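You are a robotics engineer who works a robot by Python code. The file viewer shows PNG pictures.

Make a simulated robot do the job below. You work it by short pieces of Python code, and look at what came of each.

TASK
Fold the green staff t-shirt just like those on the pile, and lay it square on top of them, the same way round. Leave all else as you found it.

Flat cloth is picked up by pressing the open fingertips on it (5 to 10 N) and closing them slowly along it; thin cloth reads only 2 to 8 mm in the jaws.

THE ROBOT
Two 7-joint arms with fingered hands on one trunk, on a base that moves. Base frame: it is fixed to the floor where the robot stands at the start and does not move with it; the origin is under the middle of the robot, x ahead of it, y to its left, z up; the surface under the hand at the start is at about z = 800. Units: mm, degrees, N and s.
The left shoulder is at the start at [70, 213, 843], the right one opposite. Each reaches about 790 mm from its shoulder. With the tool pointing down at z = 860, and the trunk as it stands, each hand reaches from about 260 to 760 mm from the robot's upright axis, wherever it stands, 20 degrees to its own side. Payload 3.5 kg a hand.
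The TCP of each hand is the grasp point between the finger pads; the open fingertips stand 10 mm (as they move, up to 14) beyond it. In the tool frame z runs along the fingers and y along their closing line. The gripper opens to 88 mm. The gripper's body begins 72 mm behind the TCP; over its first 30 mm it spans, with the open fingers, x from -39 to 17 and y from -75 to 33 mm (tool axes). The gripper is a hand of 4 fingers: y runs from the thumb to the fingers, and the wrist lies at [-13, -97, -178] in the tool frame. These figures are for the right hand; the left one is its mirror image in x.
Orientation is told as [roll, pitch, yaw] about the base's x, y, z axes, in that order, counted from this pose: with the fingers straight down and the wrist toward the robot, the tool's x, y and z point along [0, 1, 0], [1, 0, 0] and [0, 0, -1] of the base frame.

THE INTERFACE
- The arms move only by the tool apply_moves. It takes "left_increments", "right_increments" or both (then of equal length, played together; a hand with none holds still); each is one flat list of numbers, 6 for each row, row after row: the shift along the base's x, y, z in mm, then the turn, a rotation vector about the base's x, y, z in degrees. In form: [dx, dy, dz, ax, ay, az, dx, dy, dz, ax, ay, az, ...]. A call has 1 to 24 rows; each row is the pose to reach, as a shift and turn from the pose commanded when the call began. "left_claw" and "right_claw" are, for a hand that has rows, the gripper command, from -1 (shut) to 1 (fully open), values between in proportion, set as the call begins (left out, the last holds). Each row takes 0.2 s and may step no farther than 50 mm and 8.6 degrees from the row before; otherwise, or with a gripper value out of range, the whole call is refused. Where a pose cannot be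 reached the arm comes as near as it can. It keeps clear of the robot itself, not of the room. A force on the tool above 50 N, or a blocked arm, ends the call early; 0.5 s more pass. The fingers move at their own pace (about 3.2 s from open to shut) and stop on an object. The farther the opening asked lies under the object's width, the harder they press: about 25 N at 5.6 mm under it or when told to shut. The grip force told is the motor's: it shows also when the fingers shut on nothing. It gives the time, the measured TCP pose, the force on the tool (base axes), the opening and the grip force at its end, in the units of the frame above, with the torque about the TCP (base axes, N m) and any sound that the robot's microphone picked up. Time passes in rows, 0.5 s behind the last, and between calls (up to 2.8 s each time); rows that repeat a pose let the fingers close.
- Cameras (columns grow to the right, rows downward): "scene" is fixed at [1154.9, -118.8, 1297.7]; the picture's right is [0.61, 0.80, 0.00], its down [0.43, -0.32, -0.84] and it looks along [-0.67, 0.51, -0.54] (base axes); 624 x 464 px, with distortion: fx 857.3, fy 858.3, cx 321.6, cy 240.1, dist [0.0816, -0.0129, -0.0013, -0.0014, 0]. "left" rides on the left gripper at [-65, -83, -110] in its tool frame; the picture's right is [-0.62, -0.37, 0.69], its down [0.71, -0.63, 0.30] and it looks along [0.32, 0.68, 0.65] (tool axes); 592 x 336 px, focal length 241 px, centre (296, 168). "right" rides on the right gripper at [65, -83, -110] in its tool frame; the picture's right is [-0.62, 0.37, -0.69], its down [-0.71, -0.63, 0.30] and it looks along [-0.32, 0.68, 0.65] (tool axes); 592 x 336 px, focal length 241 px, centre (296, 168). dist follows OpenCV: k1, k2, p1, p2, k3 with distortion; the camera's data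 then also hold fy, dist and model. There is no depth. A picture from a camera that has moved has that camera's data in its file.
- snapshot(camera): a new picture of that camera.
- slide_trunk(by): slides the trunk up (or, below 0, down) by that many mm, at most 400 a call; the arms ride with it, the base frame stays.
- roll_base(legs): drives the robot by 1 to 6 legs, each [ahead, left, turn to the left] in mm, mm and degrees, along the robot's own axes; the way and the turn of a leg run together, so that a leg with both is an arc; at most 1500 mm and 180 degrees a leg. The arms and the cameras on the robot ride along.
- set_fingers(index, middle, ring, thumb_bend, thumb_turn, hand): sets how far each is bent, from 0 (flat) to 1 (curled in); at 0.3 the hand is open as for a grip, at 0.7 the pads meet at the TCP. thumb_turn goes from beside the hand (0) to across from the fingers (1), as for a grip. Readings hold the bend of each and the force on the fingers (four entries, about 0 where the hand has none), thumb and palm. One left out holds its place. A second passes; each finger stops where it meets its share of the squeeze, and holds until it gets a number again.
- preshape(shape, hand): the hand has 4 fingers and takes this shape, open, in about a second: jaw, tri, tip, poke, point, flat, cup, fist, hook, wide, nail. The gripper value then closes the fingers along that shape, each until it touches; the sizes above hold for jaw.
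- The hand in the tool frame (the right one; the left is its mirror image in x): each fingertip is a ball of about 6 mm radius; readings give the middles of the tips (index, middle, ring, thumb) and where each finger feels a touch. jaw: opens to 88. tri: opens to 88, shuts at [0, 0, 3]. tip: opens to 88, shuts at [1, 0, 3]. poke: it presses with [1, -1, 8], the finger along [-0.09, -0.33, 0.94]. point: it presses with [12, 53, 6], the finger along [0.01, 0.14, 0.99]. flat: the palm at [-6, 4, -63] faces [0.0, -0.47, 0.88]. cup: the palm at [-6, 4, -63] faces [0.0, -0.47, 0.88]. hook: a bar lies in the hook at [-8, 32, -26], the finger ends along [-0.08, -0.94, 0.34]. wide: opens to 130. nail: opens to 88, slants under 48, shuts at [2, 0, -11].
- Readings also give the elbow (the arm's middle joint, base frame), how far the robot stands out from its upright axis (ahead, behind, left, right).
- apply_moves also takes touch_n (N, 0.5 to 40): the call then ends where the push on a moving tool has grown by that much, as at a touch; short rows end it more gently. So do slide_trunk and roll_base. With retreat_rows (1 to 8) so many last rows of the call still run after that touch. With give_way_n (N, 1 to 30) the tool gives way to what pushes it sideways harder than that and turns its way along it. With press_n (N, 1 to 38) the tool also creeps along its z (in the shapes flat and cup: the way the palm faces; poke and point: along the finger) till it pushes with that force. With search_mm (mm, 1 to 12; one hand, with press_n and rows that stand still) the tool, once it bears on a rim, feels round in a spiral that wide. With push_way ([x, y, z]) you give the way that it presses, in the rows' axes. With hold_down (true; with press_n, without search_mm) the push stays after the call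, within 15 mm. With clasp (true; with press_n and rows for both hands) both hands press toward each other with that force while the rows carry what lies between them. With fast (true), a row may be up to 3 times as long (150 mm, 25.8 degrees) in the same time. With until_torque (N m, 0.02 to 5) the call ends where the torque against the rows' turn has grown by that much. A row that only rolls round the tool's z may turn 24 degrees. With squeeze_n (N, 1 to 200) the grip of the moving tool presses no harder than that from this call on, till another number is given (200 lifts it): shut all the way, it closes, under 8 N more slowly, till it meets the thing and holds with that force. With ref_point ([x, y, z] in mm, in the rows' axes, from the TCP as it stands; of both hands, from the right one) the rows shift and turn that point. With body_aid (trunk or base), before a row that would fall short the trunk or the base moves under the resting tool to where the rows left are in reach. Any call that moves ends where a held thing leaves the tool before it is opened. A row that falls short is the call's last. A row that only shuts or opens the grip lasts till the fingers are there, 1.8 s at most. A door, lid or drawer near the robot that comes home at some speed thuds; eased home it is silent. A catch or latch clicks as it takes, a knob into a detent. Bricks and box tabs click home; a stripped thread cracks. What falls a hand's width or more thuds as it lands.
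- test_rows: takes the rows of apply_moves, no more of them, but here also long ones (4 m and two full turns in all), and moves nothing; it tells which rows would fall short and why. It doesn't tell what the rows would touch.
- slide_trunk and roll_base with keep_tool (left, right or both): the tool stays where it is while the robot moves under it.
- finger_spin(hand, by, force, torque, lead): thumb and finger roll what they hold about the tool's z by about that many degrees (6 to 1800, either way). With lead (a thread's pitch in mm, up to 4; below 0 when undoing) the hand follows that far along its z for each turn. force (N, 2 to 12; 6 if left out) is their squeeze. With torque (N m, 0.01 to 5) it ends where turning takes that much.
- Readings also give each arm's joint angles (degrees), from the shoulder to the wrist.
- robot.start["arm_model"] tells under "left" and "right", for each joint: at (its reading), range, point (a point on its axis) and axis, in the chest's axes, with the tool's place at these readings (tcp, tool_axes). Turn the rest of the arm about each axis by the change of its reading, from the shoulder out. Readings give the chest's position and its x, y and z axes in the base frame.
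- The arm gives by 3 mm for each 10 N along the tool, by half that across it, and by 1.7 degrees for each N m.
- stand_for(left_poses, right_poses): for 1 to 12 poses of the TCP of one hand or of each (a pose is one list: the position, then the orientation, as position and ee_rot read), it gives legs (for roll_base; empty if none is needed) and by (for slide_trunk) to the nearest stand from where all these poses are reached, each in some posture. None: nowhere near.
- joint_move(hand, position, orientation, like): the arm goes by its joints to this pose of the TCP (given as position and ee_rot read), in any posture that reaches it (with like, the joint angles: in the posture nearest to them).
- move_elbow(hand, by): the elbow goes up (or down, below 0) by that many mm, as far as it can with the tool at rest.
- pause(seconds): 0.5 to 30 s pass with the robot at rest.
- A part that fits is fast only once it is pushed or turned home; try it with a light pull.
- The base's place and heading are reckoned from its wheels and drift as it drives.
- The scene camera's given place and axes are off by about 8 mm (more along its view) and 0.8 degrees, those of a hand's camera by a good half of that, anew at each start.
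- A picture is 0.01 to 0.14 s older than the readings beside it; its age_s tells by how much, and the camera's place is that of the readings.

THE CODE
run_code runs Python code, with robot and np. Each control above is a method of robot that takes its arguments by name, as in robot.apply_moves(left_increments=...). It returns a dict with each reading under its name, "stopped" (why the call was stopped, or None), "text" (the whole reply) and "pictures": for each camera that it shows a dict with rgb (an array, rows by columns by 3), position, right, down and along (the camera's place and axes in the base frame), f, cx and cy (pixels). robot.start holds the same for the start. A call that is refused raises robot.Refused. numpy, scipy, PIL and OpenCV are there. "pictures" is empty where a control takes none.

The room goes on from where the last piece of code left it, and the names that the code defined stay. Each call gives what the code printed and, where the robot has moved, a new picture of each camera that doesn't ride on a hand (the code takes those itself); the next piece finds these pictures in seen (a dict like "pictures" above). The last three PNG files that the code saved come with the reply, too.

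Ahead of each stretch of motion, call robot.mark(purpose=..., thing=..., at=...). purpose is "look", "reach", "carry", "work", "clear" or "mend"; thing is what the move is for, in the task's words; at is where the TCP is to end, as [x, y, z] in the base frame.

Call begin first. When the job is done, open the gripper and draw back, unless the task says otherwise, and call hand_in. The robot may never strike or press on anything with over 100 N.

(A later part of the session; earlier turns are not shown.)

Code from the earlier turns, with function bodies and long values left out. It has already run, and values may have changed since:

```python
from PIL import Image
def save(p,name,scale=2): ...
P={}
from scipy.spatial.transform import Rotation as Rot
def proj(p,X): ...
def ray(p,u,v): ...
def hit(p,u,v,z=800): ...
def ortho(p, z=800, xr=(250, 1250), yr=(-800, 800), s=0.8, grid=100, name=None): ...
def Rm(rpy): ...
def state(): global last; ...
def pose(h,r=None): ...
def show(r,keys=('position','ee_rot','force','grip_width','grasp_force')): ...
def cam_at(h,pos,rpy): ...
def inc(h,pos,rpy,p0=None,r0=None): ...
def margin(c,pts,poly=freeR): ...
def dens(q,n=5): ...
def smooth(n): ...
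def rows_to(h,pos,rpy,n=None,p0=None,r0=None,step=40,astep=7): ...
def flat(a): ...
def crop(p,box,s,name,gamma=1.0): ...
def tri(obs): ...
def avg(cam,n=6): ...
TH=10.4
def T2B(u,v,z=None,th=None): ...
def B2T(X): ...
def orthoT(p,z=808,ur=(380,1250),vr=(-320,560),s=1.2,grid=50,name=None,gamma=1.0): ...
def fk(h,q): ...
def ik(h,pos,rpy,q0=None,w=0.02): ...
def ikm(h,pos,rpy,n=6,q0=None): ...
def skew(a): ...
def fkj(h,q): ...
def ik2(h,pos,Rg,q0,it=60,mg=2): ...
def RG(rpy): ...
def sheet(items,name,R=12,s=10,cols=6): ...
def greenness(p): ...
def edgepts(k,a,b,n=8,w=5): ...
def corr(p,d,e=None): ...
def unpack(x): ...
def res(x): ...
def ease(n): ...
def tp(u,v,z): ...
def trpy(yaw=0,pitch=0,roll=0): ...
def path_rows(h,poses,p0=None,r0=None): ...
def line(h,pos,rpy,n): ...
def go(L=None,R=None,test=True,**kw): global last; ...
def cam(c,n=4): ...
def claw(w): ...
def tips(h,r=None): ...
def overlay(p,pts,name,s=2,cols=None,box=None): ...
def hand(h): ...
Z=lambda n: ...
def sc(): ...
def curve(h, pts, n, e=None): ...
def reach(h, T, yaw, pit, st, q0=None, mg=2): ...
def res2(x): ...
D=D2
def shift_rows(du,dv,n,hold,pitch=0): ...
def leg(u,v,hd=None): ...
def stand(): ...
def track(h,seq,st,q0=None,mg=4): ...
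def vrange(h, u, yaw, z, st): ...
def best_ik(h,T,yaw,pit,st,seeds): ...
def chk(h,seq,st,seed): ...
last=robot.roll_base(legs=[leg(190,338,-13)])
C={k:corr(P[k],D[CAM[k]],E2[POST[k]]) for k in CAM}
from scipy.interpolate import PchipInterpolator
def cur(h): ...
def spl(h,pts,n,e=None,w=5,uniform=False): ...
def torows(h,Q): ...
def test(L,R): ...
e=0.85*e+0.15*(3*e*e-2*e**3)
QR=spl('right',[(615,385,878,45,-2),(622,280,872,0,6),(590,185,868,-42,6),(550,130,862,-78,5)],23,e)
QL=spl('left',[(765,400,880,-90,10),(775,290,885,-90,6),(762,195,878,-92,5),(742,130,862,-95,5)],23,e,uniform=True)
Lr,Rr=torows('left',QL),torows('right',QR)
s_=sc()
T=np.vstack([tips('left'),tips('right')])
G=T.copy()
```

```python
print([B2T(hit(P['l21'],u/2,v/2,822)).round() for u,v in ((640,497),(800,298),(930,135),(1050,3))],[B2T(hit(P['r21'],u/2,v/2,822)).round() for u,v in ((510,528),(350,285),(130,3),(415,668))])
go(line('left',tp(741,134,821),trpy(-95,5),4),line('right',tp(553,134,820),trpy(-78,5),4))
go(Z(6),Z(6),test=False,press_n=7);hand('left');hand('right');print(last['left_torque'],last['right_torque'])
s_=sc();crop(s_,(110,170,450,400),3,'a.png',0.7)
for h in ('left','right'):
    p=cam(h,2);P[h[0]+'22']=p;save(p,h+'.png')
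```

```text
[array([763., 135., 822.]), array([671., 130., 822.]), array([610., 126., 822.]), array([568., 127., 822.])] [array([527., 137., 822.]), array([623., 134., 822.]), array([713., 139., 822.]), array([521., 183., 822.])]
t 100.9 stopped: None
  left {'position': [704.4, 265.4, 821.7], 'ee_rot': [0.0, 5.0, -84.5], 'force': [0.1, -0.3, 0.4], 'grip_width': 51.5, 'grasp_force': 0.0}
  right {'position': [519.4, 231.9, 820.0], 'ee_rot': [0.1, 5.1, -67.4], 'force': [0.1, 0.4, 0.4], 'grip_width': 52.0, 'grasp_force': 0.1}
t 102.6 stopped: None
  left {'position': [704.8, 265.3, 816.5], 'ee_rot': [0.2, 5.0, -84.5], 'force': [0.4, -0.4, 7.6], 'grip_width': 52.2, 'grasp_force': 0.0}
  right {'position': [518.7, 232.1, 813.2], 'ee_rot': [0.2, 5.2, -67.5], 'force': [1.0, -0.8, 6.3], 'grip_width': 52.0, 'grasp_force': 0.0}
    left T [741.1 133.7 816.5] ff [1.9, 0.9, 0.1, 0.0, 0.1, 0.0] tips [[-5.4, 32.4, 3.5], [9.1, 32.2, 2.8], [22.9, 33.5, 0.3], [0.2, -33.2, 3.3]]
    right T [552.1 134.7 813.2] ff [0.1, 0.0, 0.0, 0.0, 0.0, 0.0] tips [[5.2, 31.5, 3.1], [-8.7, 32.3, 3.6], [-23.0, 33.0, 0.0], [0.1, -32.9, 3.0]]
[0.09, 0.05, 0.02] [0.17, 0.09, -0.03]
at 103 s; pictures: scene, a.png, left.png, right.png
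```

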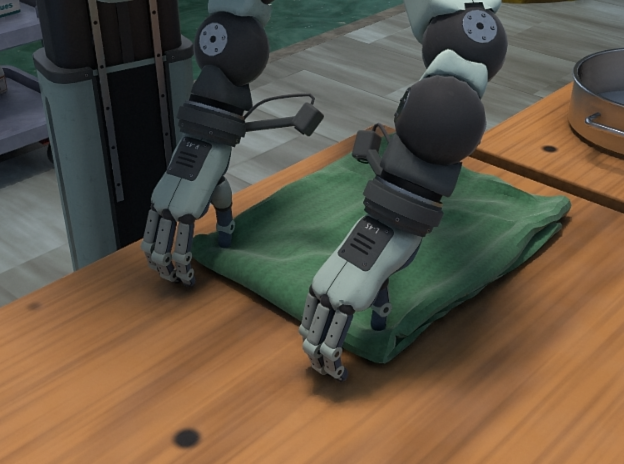

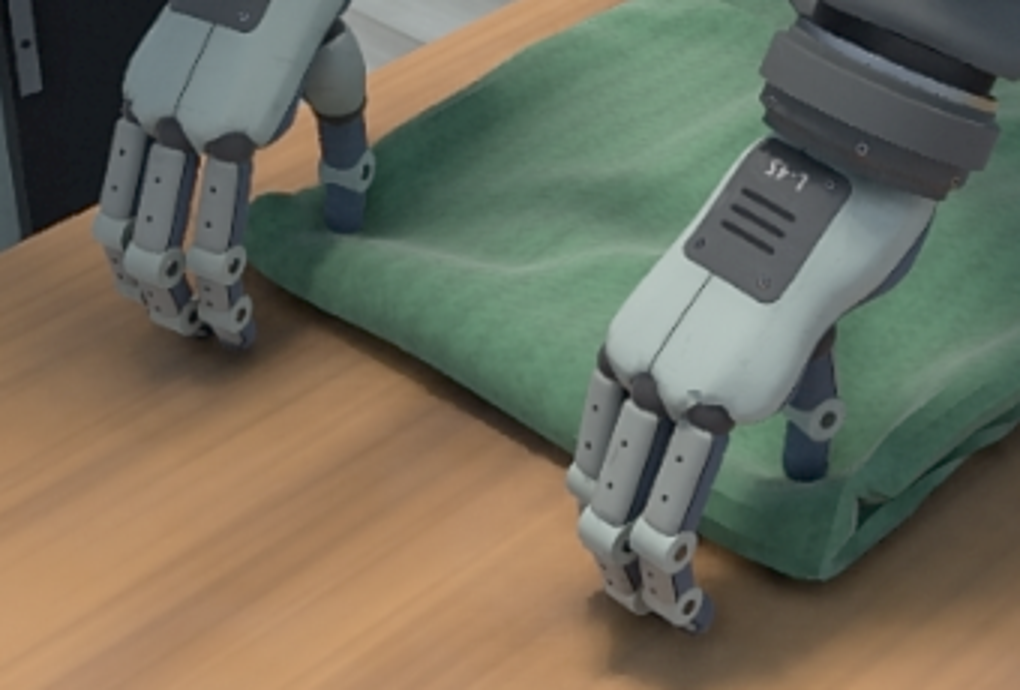

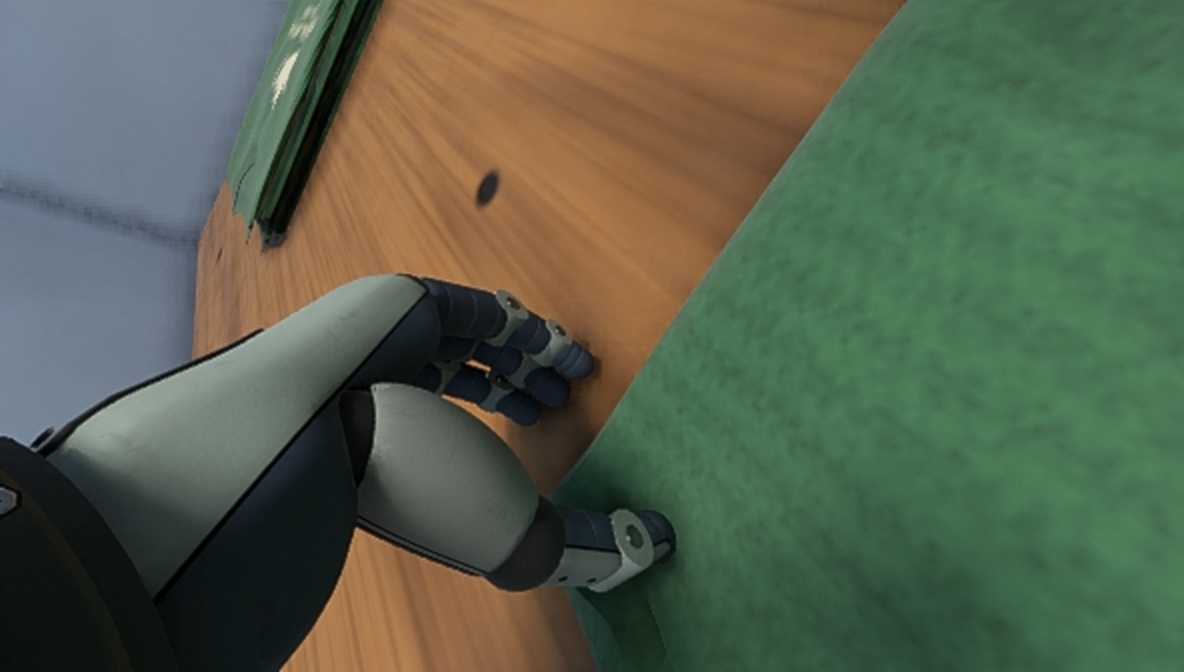

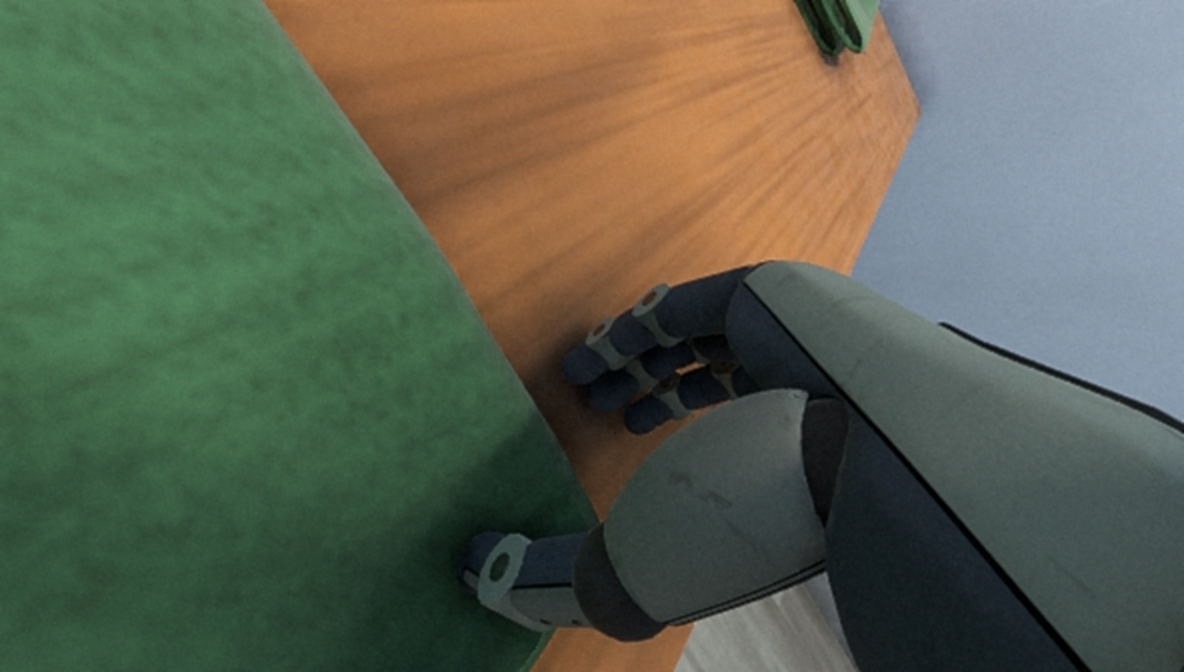

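```python
go(shift_rows(2,22,9,3),shift_rows(-4.5,21.5,9,3,0),test=False,press_n=6,left_claw=-1,right_claw=-1);hand('left');hand('right')
s_=sc();crop(s_,(110,170,450,400),3,'a.png',0.7)
for h in ('left','right'):
    p=cam(h,2);P[h[0]+'23']=p;save(p,h+'.png')
```

```text
t 105.7 stopped: None
  left {'position': [702.6, 287.1, 819.1], 'ee_rot': [0.2, 4.8, -84.5], 'force': [-0.1, -1.2, 6.1], 'grip_width': 0.0, 'grasp_force': 25.4}
  right {'position': [510.7, 252.6, 815.5], 'ee_rot': [0.2, 5.1, -67.5], 'force': [0.1, 0.7, 6.2], 'grip_width': 0.0, 'grasp_force': 24.6}
    left T [742.9 155.6 819.1] ff [0.1, 0.0, 0.0, 0.0, 0.0, 0.1] tips [[-4.1, 1.4, 2.9], [7.6, 1.1, 3.0], [22.8, 0.7, 0.9], [-1.7, -12.0, 3.2]]
    right T [547.9 156.3 815.5] ff [0.0, 0.0, 0.0, 0.1, 0.0, 0.0] tips [[5.0, 3.5, 2.9], [-8.2, 1.9, 4.9], [-25.0, 0.3, 1.5], [0.7, -12.4, 2.1]]
at 106 s; pictures: scene, a.png, left.png, right.png
```

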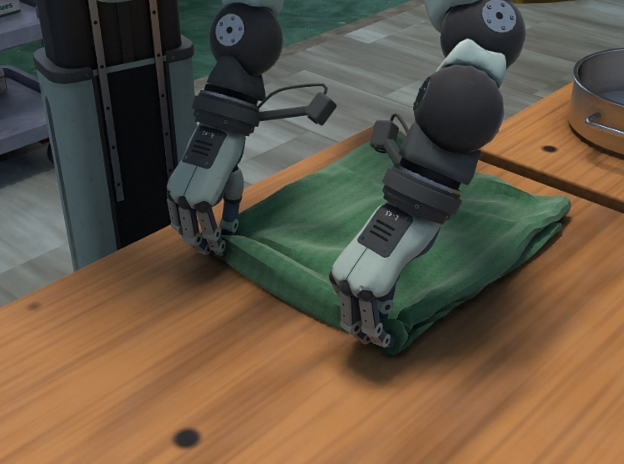

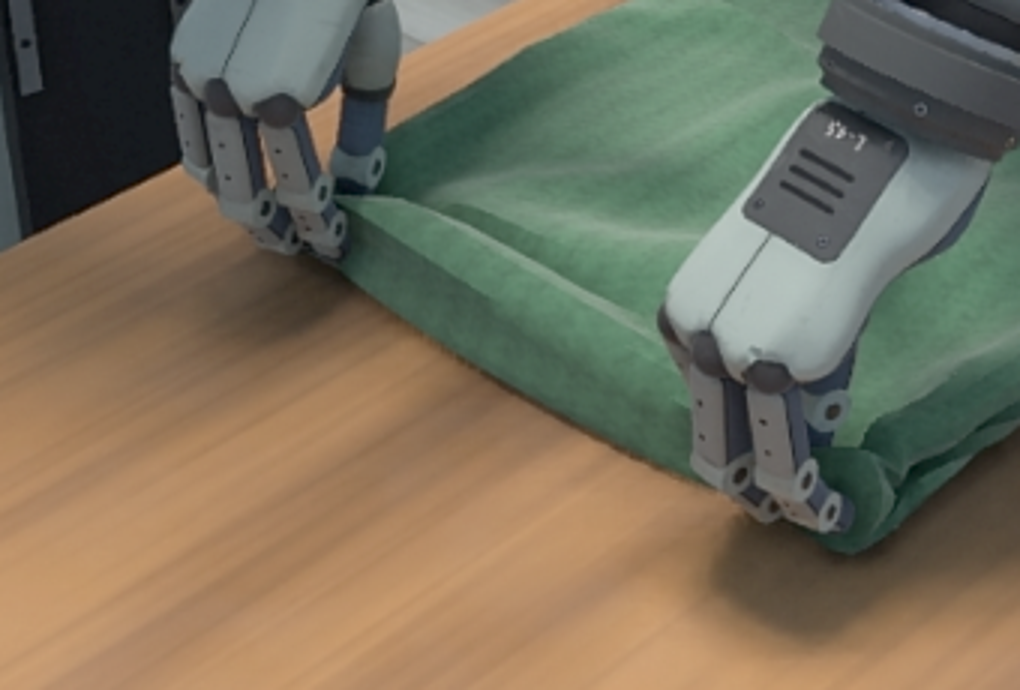

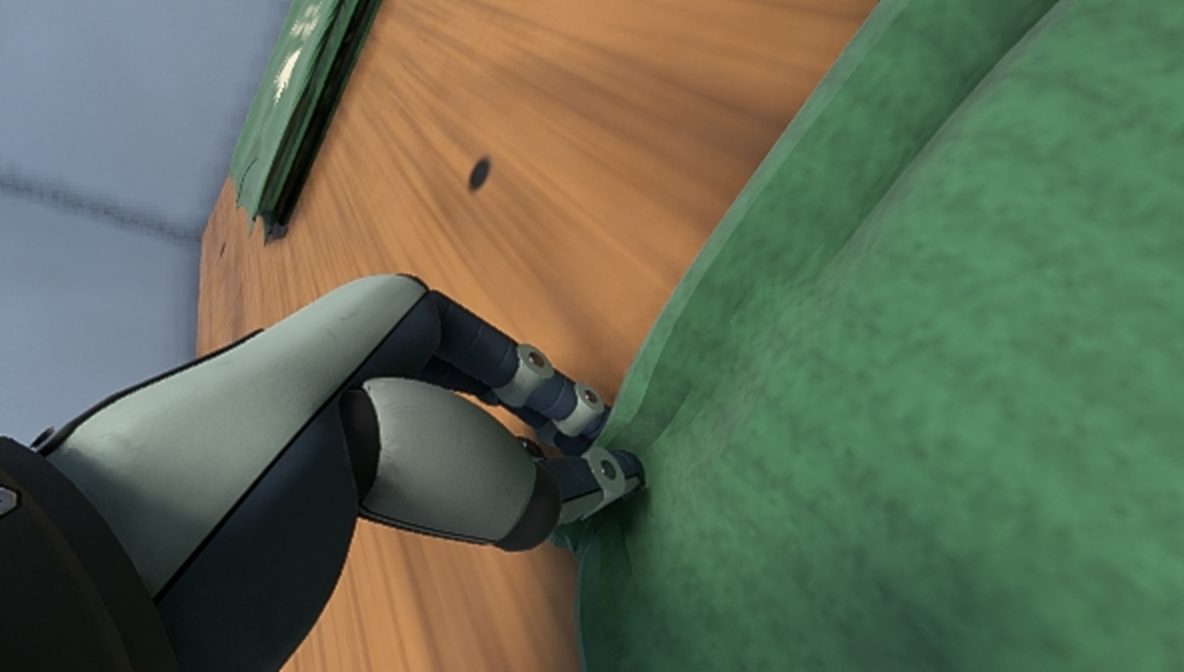

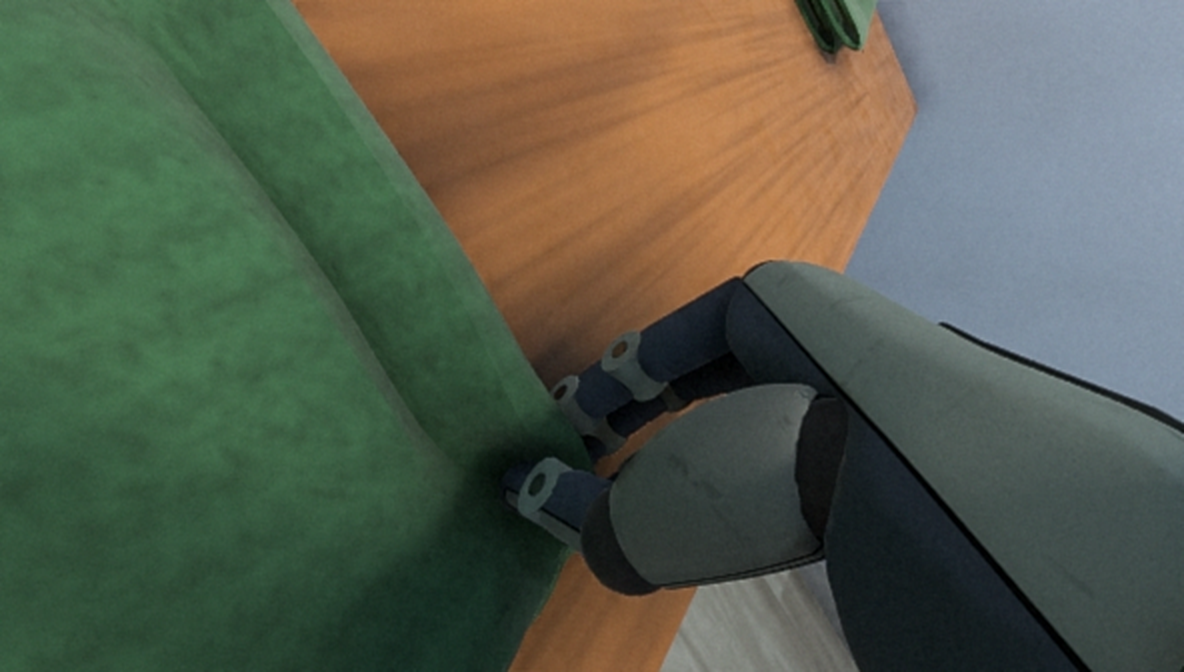

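```python
cl,cr=cur('left'),cur('right');print(cl,cr,last['trunk travel left (down, up)'])
def lift(c,dz,dv): return [(c[0],c[1]+dv*.25,c[2]+dz*.3,c[3],c[4]),(c[0],c[1]+dv,c[2]+dz,c[3],0)]
for dv in (60,30,0):
    Lr=torows('left',spl('left',lift(cl,240,dv),14));Rr=torows('right',spl('right',lift(cr,243,dv),14))
    if test(Lr,Rr): break
else: raise SystemExit
robot.mark(purpose='carry',thing='folded green t-shirt to the pile',at=list(map(float,tp(612,-430,850))))
go(Lr,Rr);hand('left');hand('right')
save(sc(),'a.png',1)
```

```text
[742.88 155.55 819.1  -94.9    4.8    0.2 ] [547.91 156.26 815.5  -77.9    5.1    0.2 ] [-706.0, 134.0]
every row is in reach
t 109.6 stopped: None
  left {'position': [691.7, 346.5, 1056.2], 'ee_rot': [0.1, 0.5, -84.6], 'force': [-0.8, -0.3, -0.4], 'grip_width': 0.0, 'grasp_force': 25.3}
  right {'position': [500.6, 311.5, 1056.2], 'ee_rot': [-0.1, 0.0, -67.4], 'force': [0.5, 0.4, -0.6], 'grip_width': 0.0, 'grasp_force': 25.3}
    left T [ 742.9  215.9 1056.2] ff [0.0, 0.0, 0.0, 0.0, 0.1, 0.1] tips [[-5.7, 1.8, 2.8], [9.2, 0.3, 4.4], [22.8, 0.7, 0.9], [-2.5, -11.9, 3.3]]
    right T [ 548.6  216.  1056.2] ff [0.1, 0.0, 0.0, 0.0, 0.0, 0.0] tips [[5.4, 3.7, 4.4], [-8.9, 0.8, 4.2], [-25.1, -0.4, 0.9], [1.1, -12.3, 3.4]]
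at 112 s; pictures: scene, a.png
```

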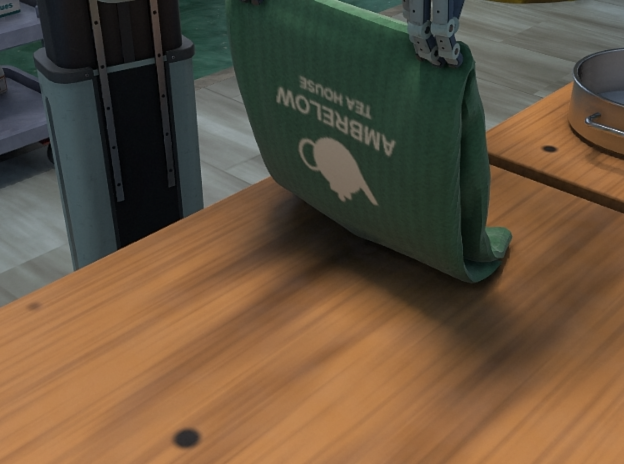

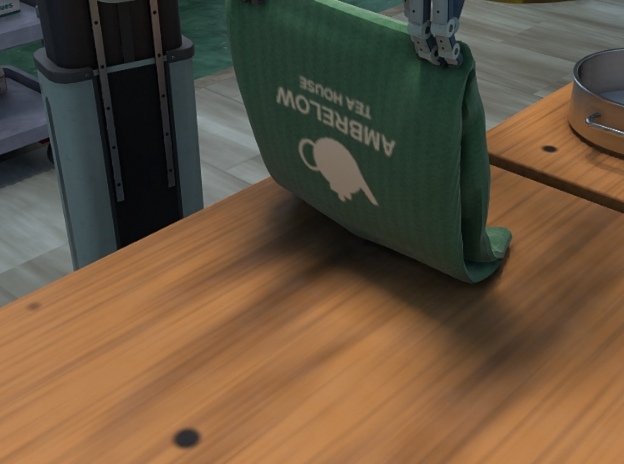

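```python
last=robot.slide_trunk(by=125);show(last);hand('left');hand('right');print(stand(),last['stands out'])
s_=corr(avg('scene',3),D['scene']);P['s24']=s_;crop(s_,(200,0,560,300),3,'a.png',0.7)
for h in ('left','right'):
    p=cam(h,3);P[h[0]+'24']=p;save(p,h+'.png')
```

```text
t 115.5 stopped: None
  left {'position': [692.1, 347.1, 1179.6], 'ee_rot': [0.0, 0.5, -84.7], 'force': [-0.7, -0.4, -0.7], 'grip_width': 0.0, 'grasp_force': 24.8}
  right {'position': [500.9, 312.0, 1180.4], 'ee_rot': [-0.1, 0.0, -67.4], 'force': [0.8, 0.4, -0.3], 'grip_width': 0.0, 'grasp_force': 25.6}
    left T [ 743.4  216.5 1179.6] ff [0.0, 0.0, 0.0, 0.1, 0.0, 0.0] tips [[-5.7, 1.8, 2.8], [9.3, 0.8, 5.0], [22.8, 0.7, 0.9], [-2.5, -11.9, 3.3]]
    right T [ 549.   216.5 1180.4] ff [0.0, 0.1, 0.0, 0.0, 0.1, 0.0] tips [[5.4, 3.7, 4.4], [-8.9, 0.8, 4.2], [-25.1, -0.4, 0.9], [1.1, -12.3, 3.4]]
[ 204.56  334.06  -13.   1267.7 ] [600.0, 260.0, 270.0, 280.0]
at 117 s; pictures: scene, a.png, left.png, right.png
```

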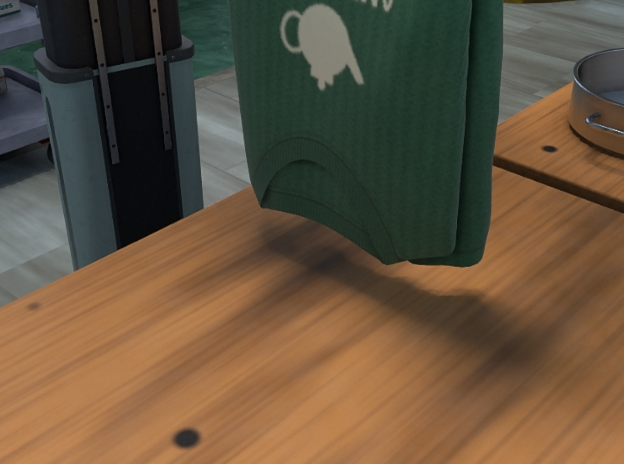

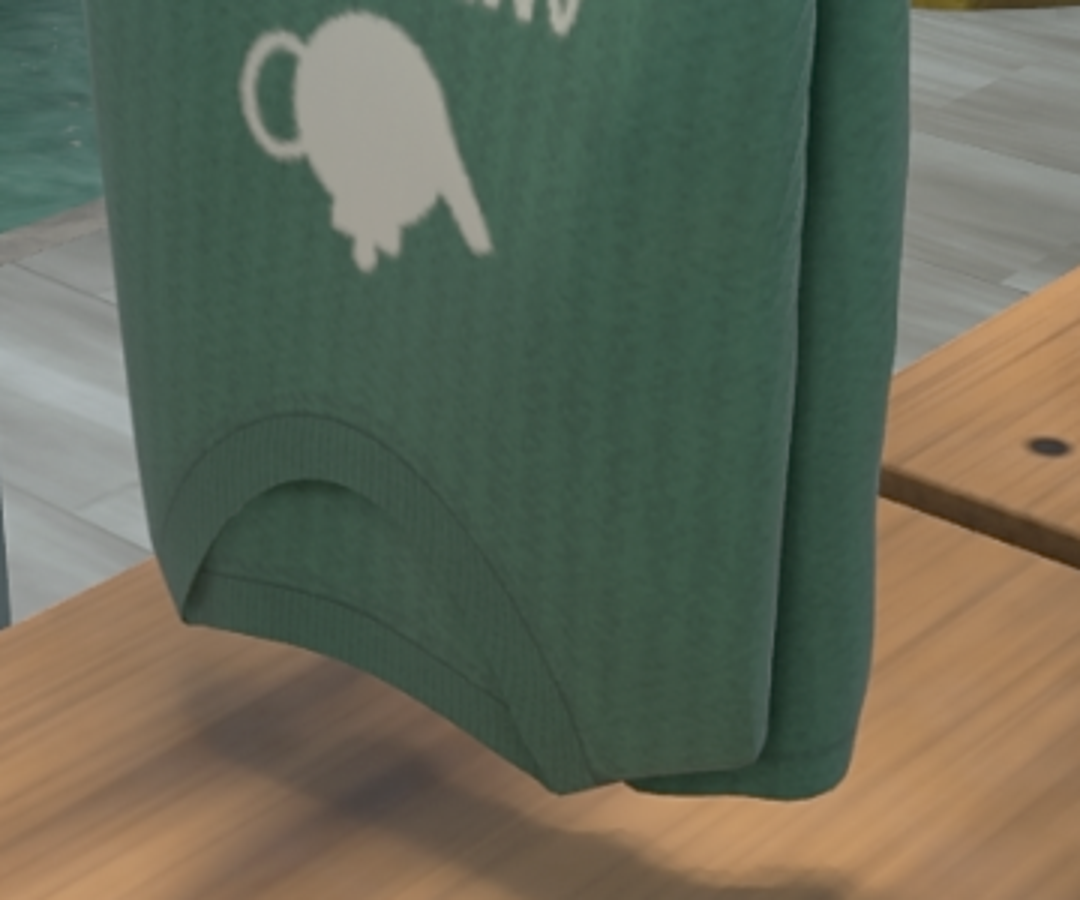

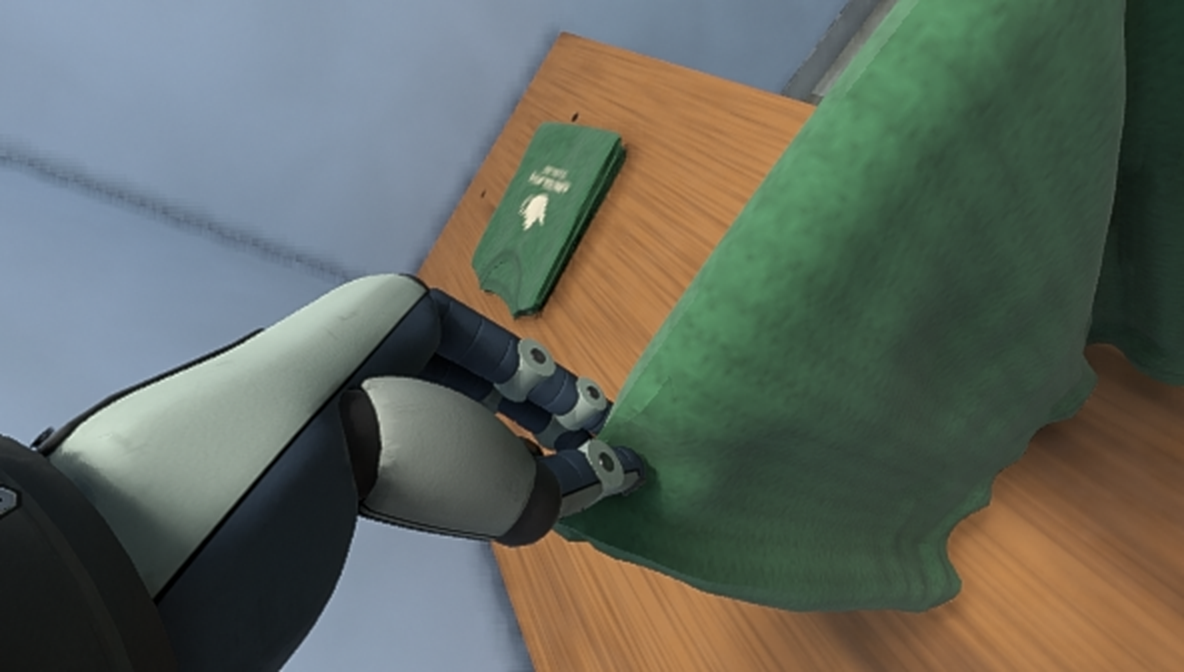

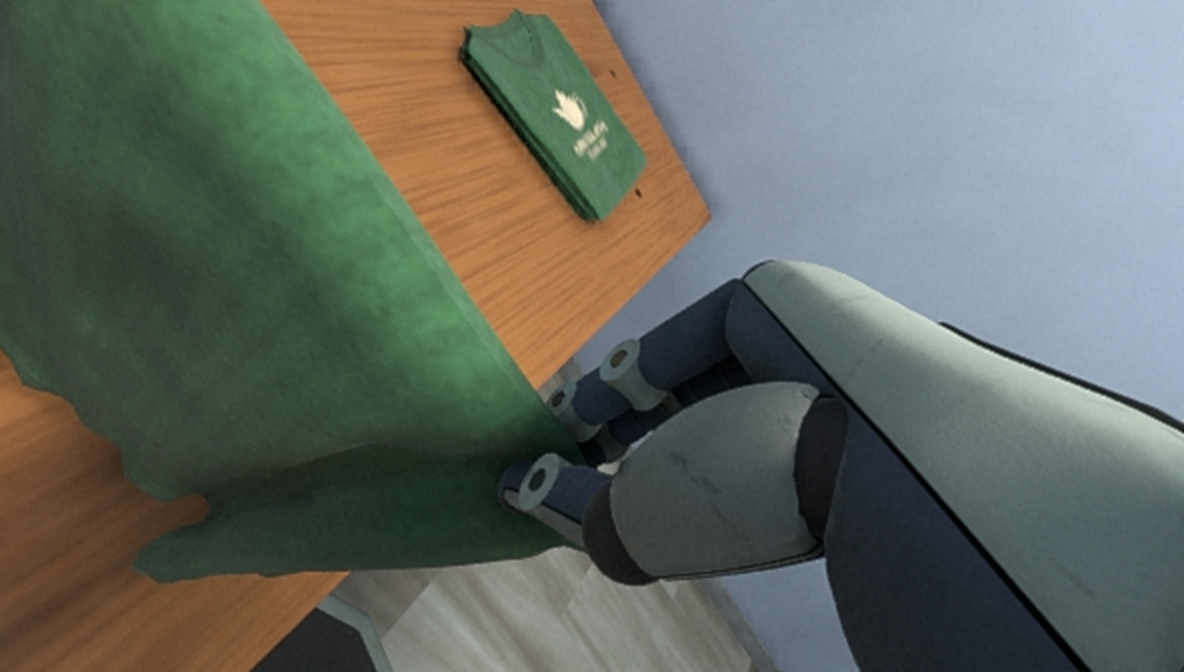

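```python
a=orthoT(P['l24'],z=862,ur=(420,850),vr=(80,420),s=1.8,grid=50,gamma=0.6)
b=orthoT(P['r24'],z=862,ur=(420,850),vr=(80,420),s=1.8,grid=50,gamma=0.6)
Image.fromarray(np.hstack([a,b])).save('a.png')
a=orthoT(P['l24'],z=0,ur=(-400,600),vr=(-1100,300),s=.5,grid=100,gamma=0.6)
b=orthoT(P['r24'],z=0,ur=(-400,600),vr=(-1100,300),s=.5,grid=100,gamma=0.6)
Image.fromarray(np.hstack([a,b])).save('b.png')
print('corner',B2T(hit(P['l24'],281.5,16,800)),B2T(hit(P['r24'],355.5,108,800)),B2T(hit(C['r2'],240,286,800)))
for n,(u,v) in dict(neckN=(262,208),neckF=(387,265),shF=(453,255),hemF=(480,265)).items():
    d=ray(s_,u,v);o=s_['position'];dT=B2T(d);oT=B2T(o)
    uu={'neckN':572,'neckF':724,'shF':778,'hemF':778}[n];print(n,(oT+dT*(uu-oT[0])/dT[0]).round())
```

```text
corner [ 479.33 -905.68  800.  ] [ 477.78 -889.63  800.  ] [ 508.67 -877.67  800.  ]
neckN [572. 194. 850.]
neckF [724. 204. 847.]
shF [778. 227. 871.]
hemF [778. 276. 836.]
at 117 s; pictures: a.png, b.png
```

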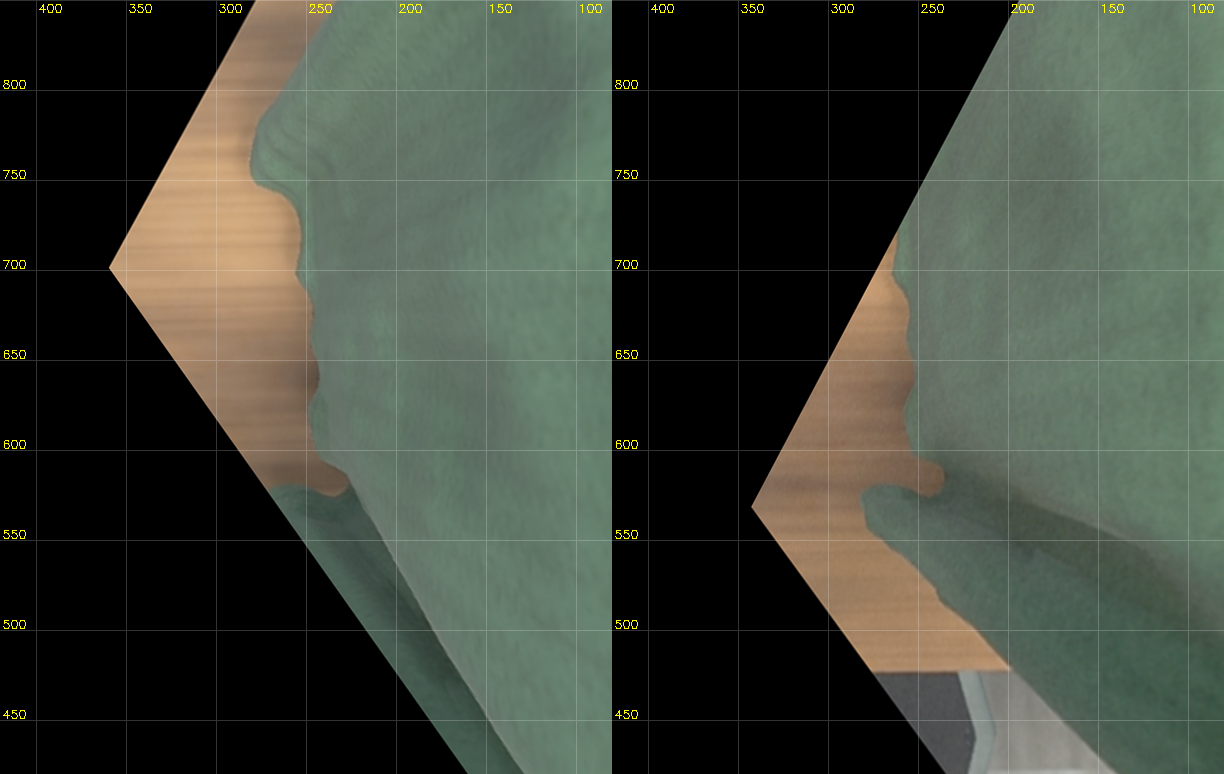

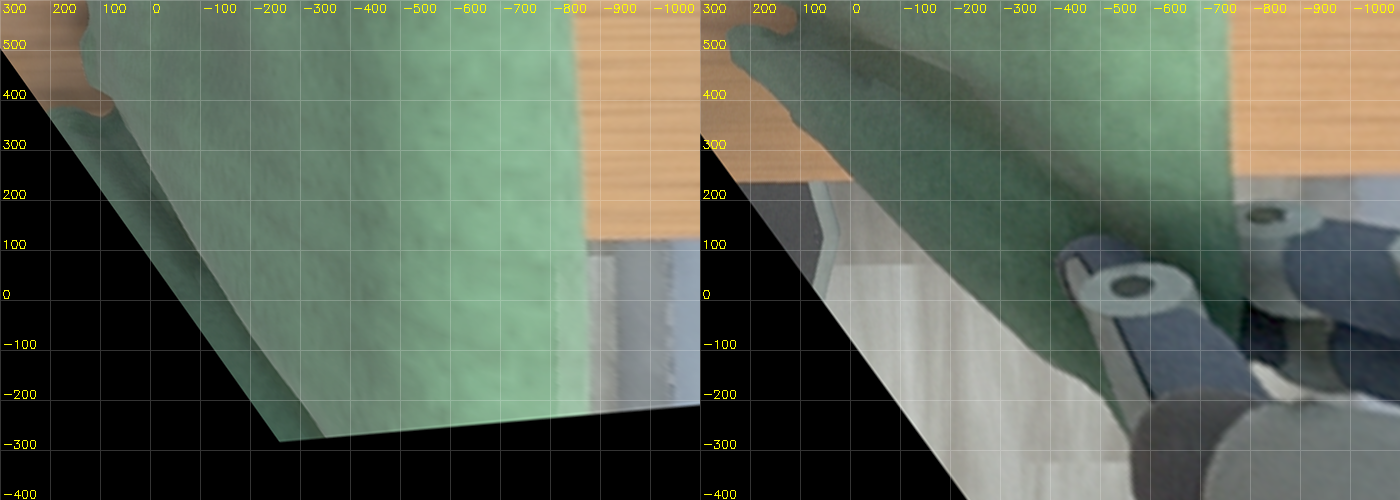

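```python
p=cam('right',8);P['r24']=p;crop(p,(0,130,310,336),4,'right.png',0.5)
p=cam('left',8);P['l24']=p;crop(p,(400,0,592,330),4,'left.png',0.5)
for n,a,b in (('notch',(555.5,171.5),(103.5,249)),('lobe',(547,192),(82,250.5))):
    X,e=tri([(P['l24'],*a),(P['r24'],*b)]);print(n,B2T(X),e)
```

```text
notch [585.12 241.54 908.1 ] [[0.0, 0.0], [0.1, -0.1]]
lobe [597.92 247.02 852.5 ] [[3.9, 1.7], [3.2, -2.5]]
at 117 s; pictures: right.png, left.png
```

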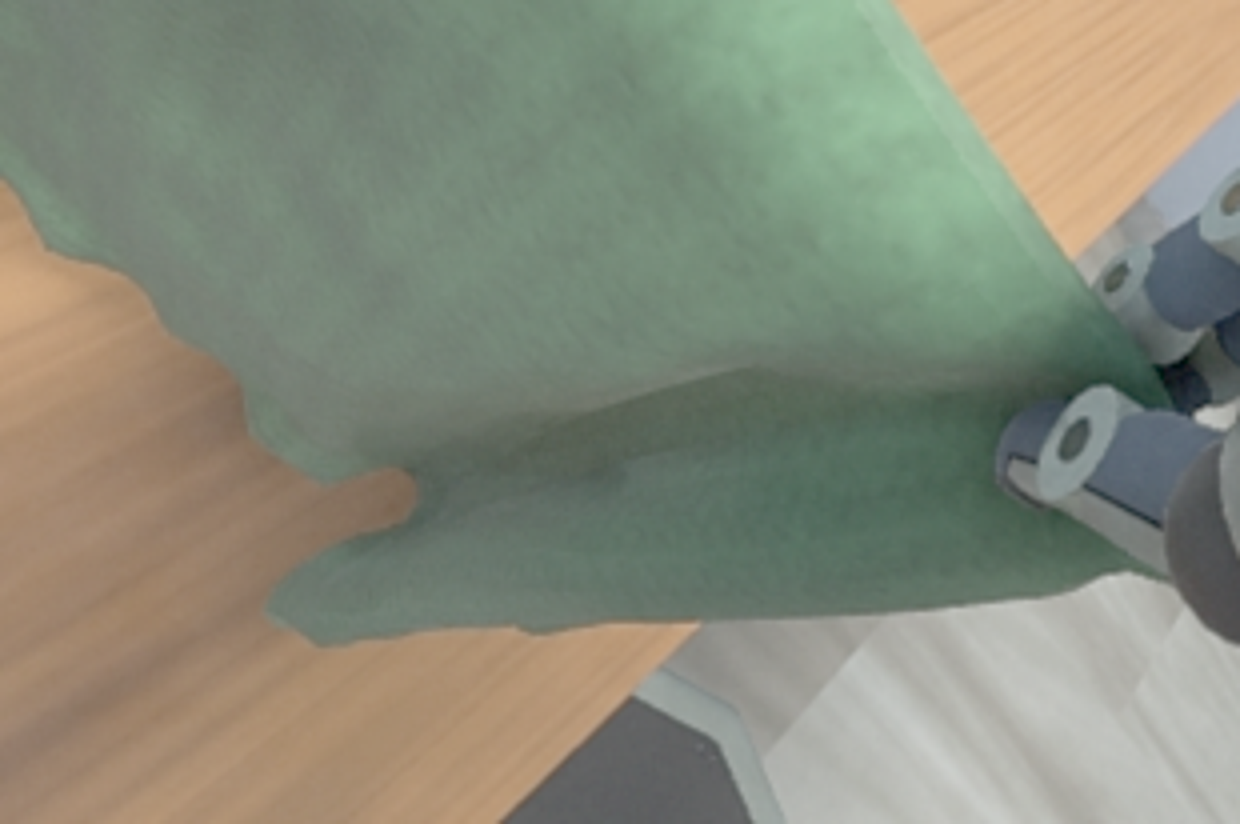

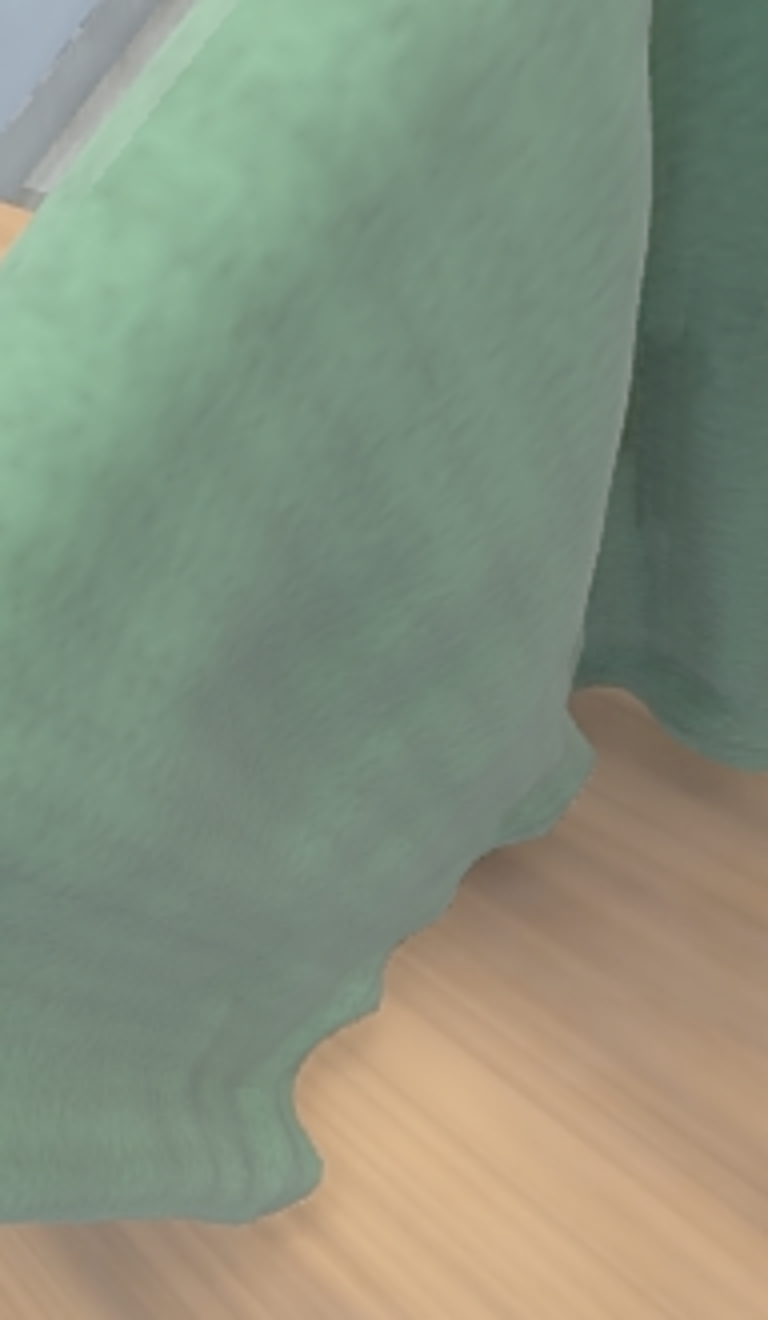

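```python
pL,oL_=pose('left');pR,oR_=pose('right')
M0=(pL+pR)/2; gl=pL-pR; phi0=np.degrees(np.arctan2(gl[1],gl[0]))-90   # base heading that the chest faces
Rg0=Rot.from_euler('z',phi0,degrees=True)
REL={'left':(Rg0.inv().apply(pL-M0)*[1,1,0],Rg0.inv()*Rm(oL_)),'right':(Rg0.inv().apply(pR-M0)*[1,1,0],Rg0.inv()*Rm(oR_))}
print(B2T(M0),phi0-TH,REL['left'][0])
def Mnow():
    pL,oL=pose('left');pR,oR=pose('right');g=pL-pR;ph=np.degrees(np.arctan2(g[1],g[0]))-90
    pit=np.mean([(Rot.from_euler('z',-ph,degrees=True)*Rm(o)*REL[h][1].inv()).as_rotvec(degrees=True)[1] for h,o in (('left',oL),('right',oR))])
    return np.r_[B2T((pL+pR)/2),ph-TH,pit]
def Mposes(m):
    Rg=Rot.from_euler('ZY',[m[3]+TH,m[4]],degrees=True);c=tp(*m[:3])
    return {h:(c+Rg.apply(REL[h][0]),(Rg*REL[h][1]).as_euler('xyz',degrees=True)) for h in REL}
def Mrows(pts,n,e=None,w=2):
    K=np.array([Mnow()]+[list(q) for q in pts],float);d=np.diff(K,axis=0)
    s=np.r_[0,np.cumsum(np.maximum(np.linalg.norm(d[:,:3],axis=1),w*np.linalg.norm(d[:,3:],axis=1))+1e-3)];s/=s[-1]
    Q=PchipInterpolator(s,K)(ease(n) if e is None else e)
    return [np.array([inc(h,*Mposes(m)[h]) for m in Q]) for h in ('left','right')]
st=stand();a=np.radians(st[2]);ah,la=465,-20
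mu,mv=st[0]+ah*np.cos(a)-la*np.sin(a),st[1]+ah*np.sin(a)+la*np.cos(a)
Lr,Rr=Mrows([(mu,mv,1222,11.5+st[2],0)],20)
if test(Lr,Rr):
    go(Lr,Rr,test=False);print(Mnow(),last['stands out'],last['left_joint angles'],last['right_joint angles'],B2T(np.array(last['right_elbow'])))
    s_=corr(avg('scene',3),D['scene']);P['s25']=s_
    for h in ('left','right'):
        p=cam(h,3);P[h[0]+'25']=p;save(p,h+'.png')
```

```text
[ 646.19  216.46 1180.  ] -89.99761318918922 [ 0.  97.2 -0. ]
every row is in reach
t 121.3 stopped: None
  left {'position': [588.6, 417.6, 1223.6], 'ee_rot': [-0.2, 0.4, 3.8], 'force': [0.5, -2.0, -0.5], 'grip_width': 0.0, 'grasp_force': 24.9}
  right {'position': [618.9, 226.1, 1222.8], 'ee_rot': [0.0, 0.0, 20.9], 'force': [-0.3, 2.1, -0.7], 'grip_width': 0.0, 'grasp_force': 25.0}
[ 651.93  207.57 1223.2    -1.41   -0.03] [520.0, 260.0, 290.0, 430.0] [169.9, 4.2, 39.9, 122.5, 35.7, -18.2, 21.4] [150.9, 33.8, 51.9, 116.4, 46.5, -12.3, -28.7] [ 332.87  -64.25 1486.  ]
at 122 s; pictures: scene, left.png, right.png
```

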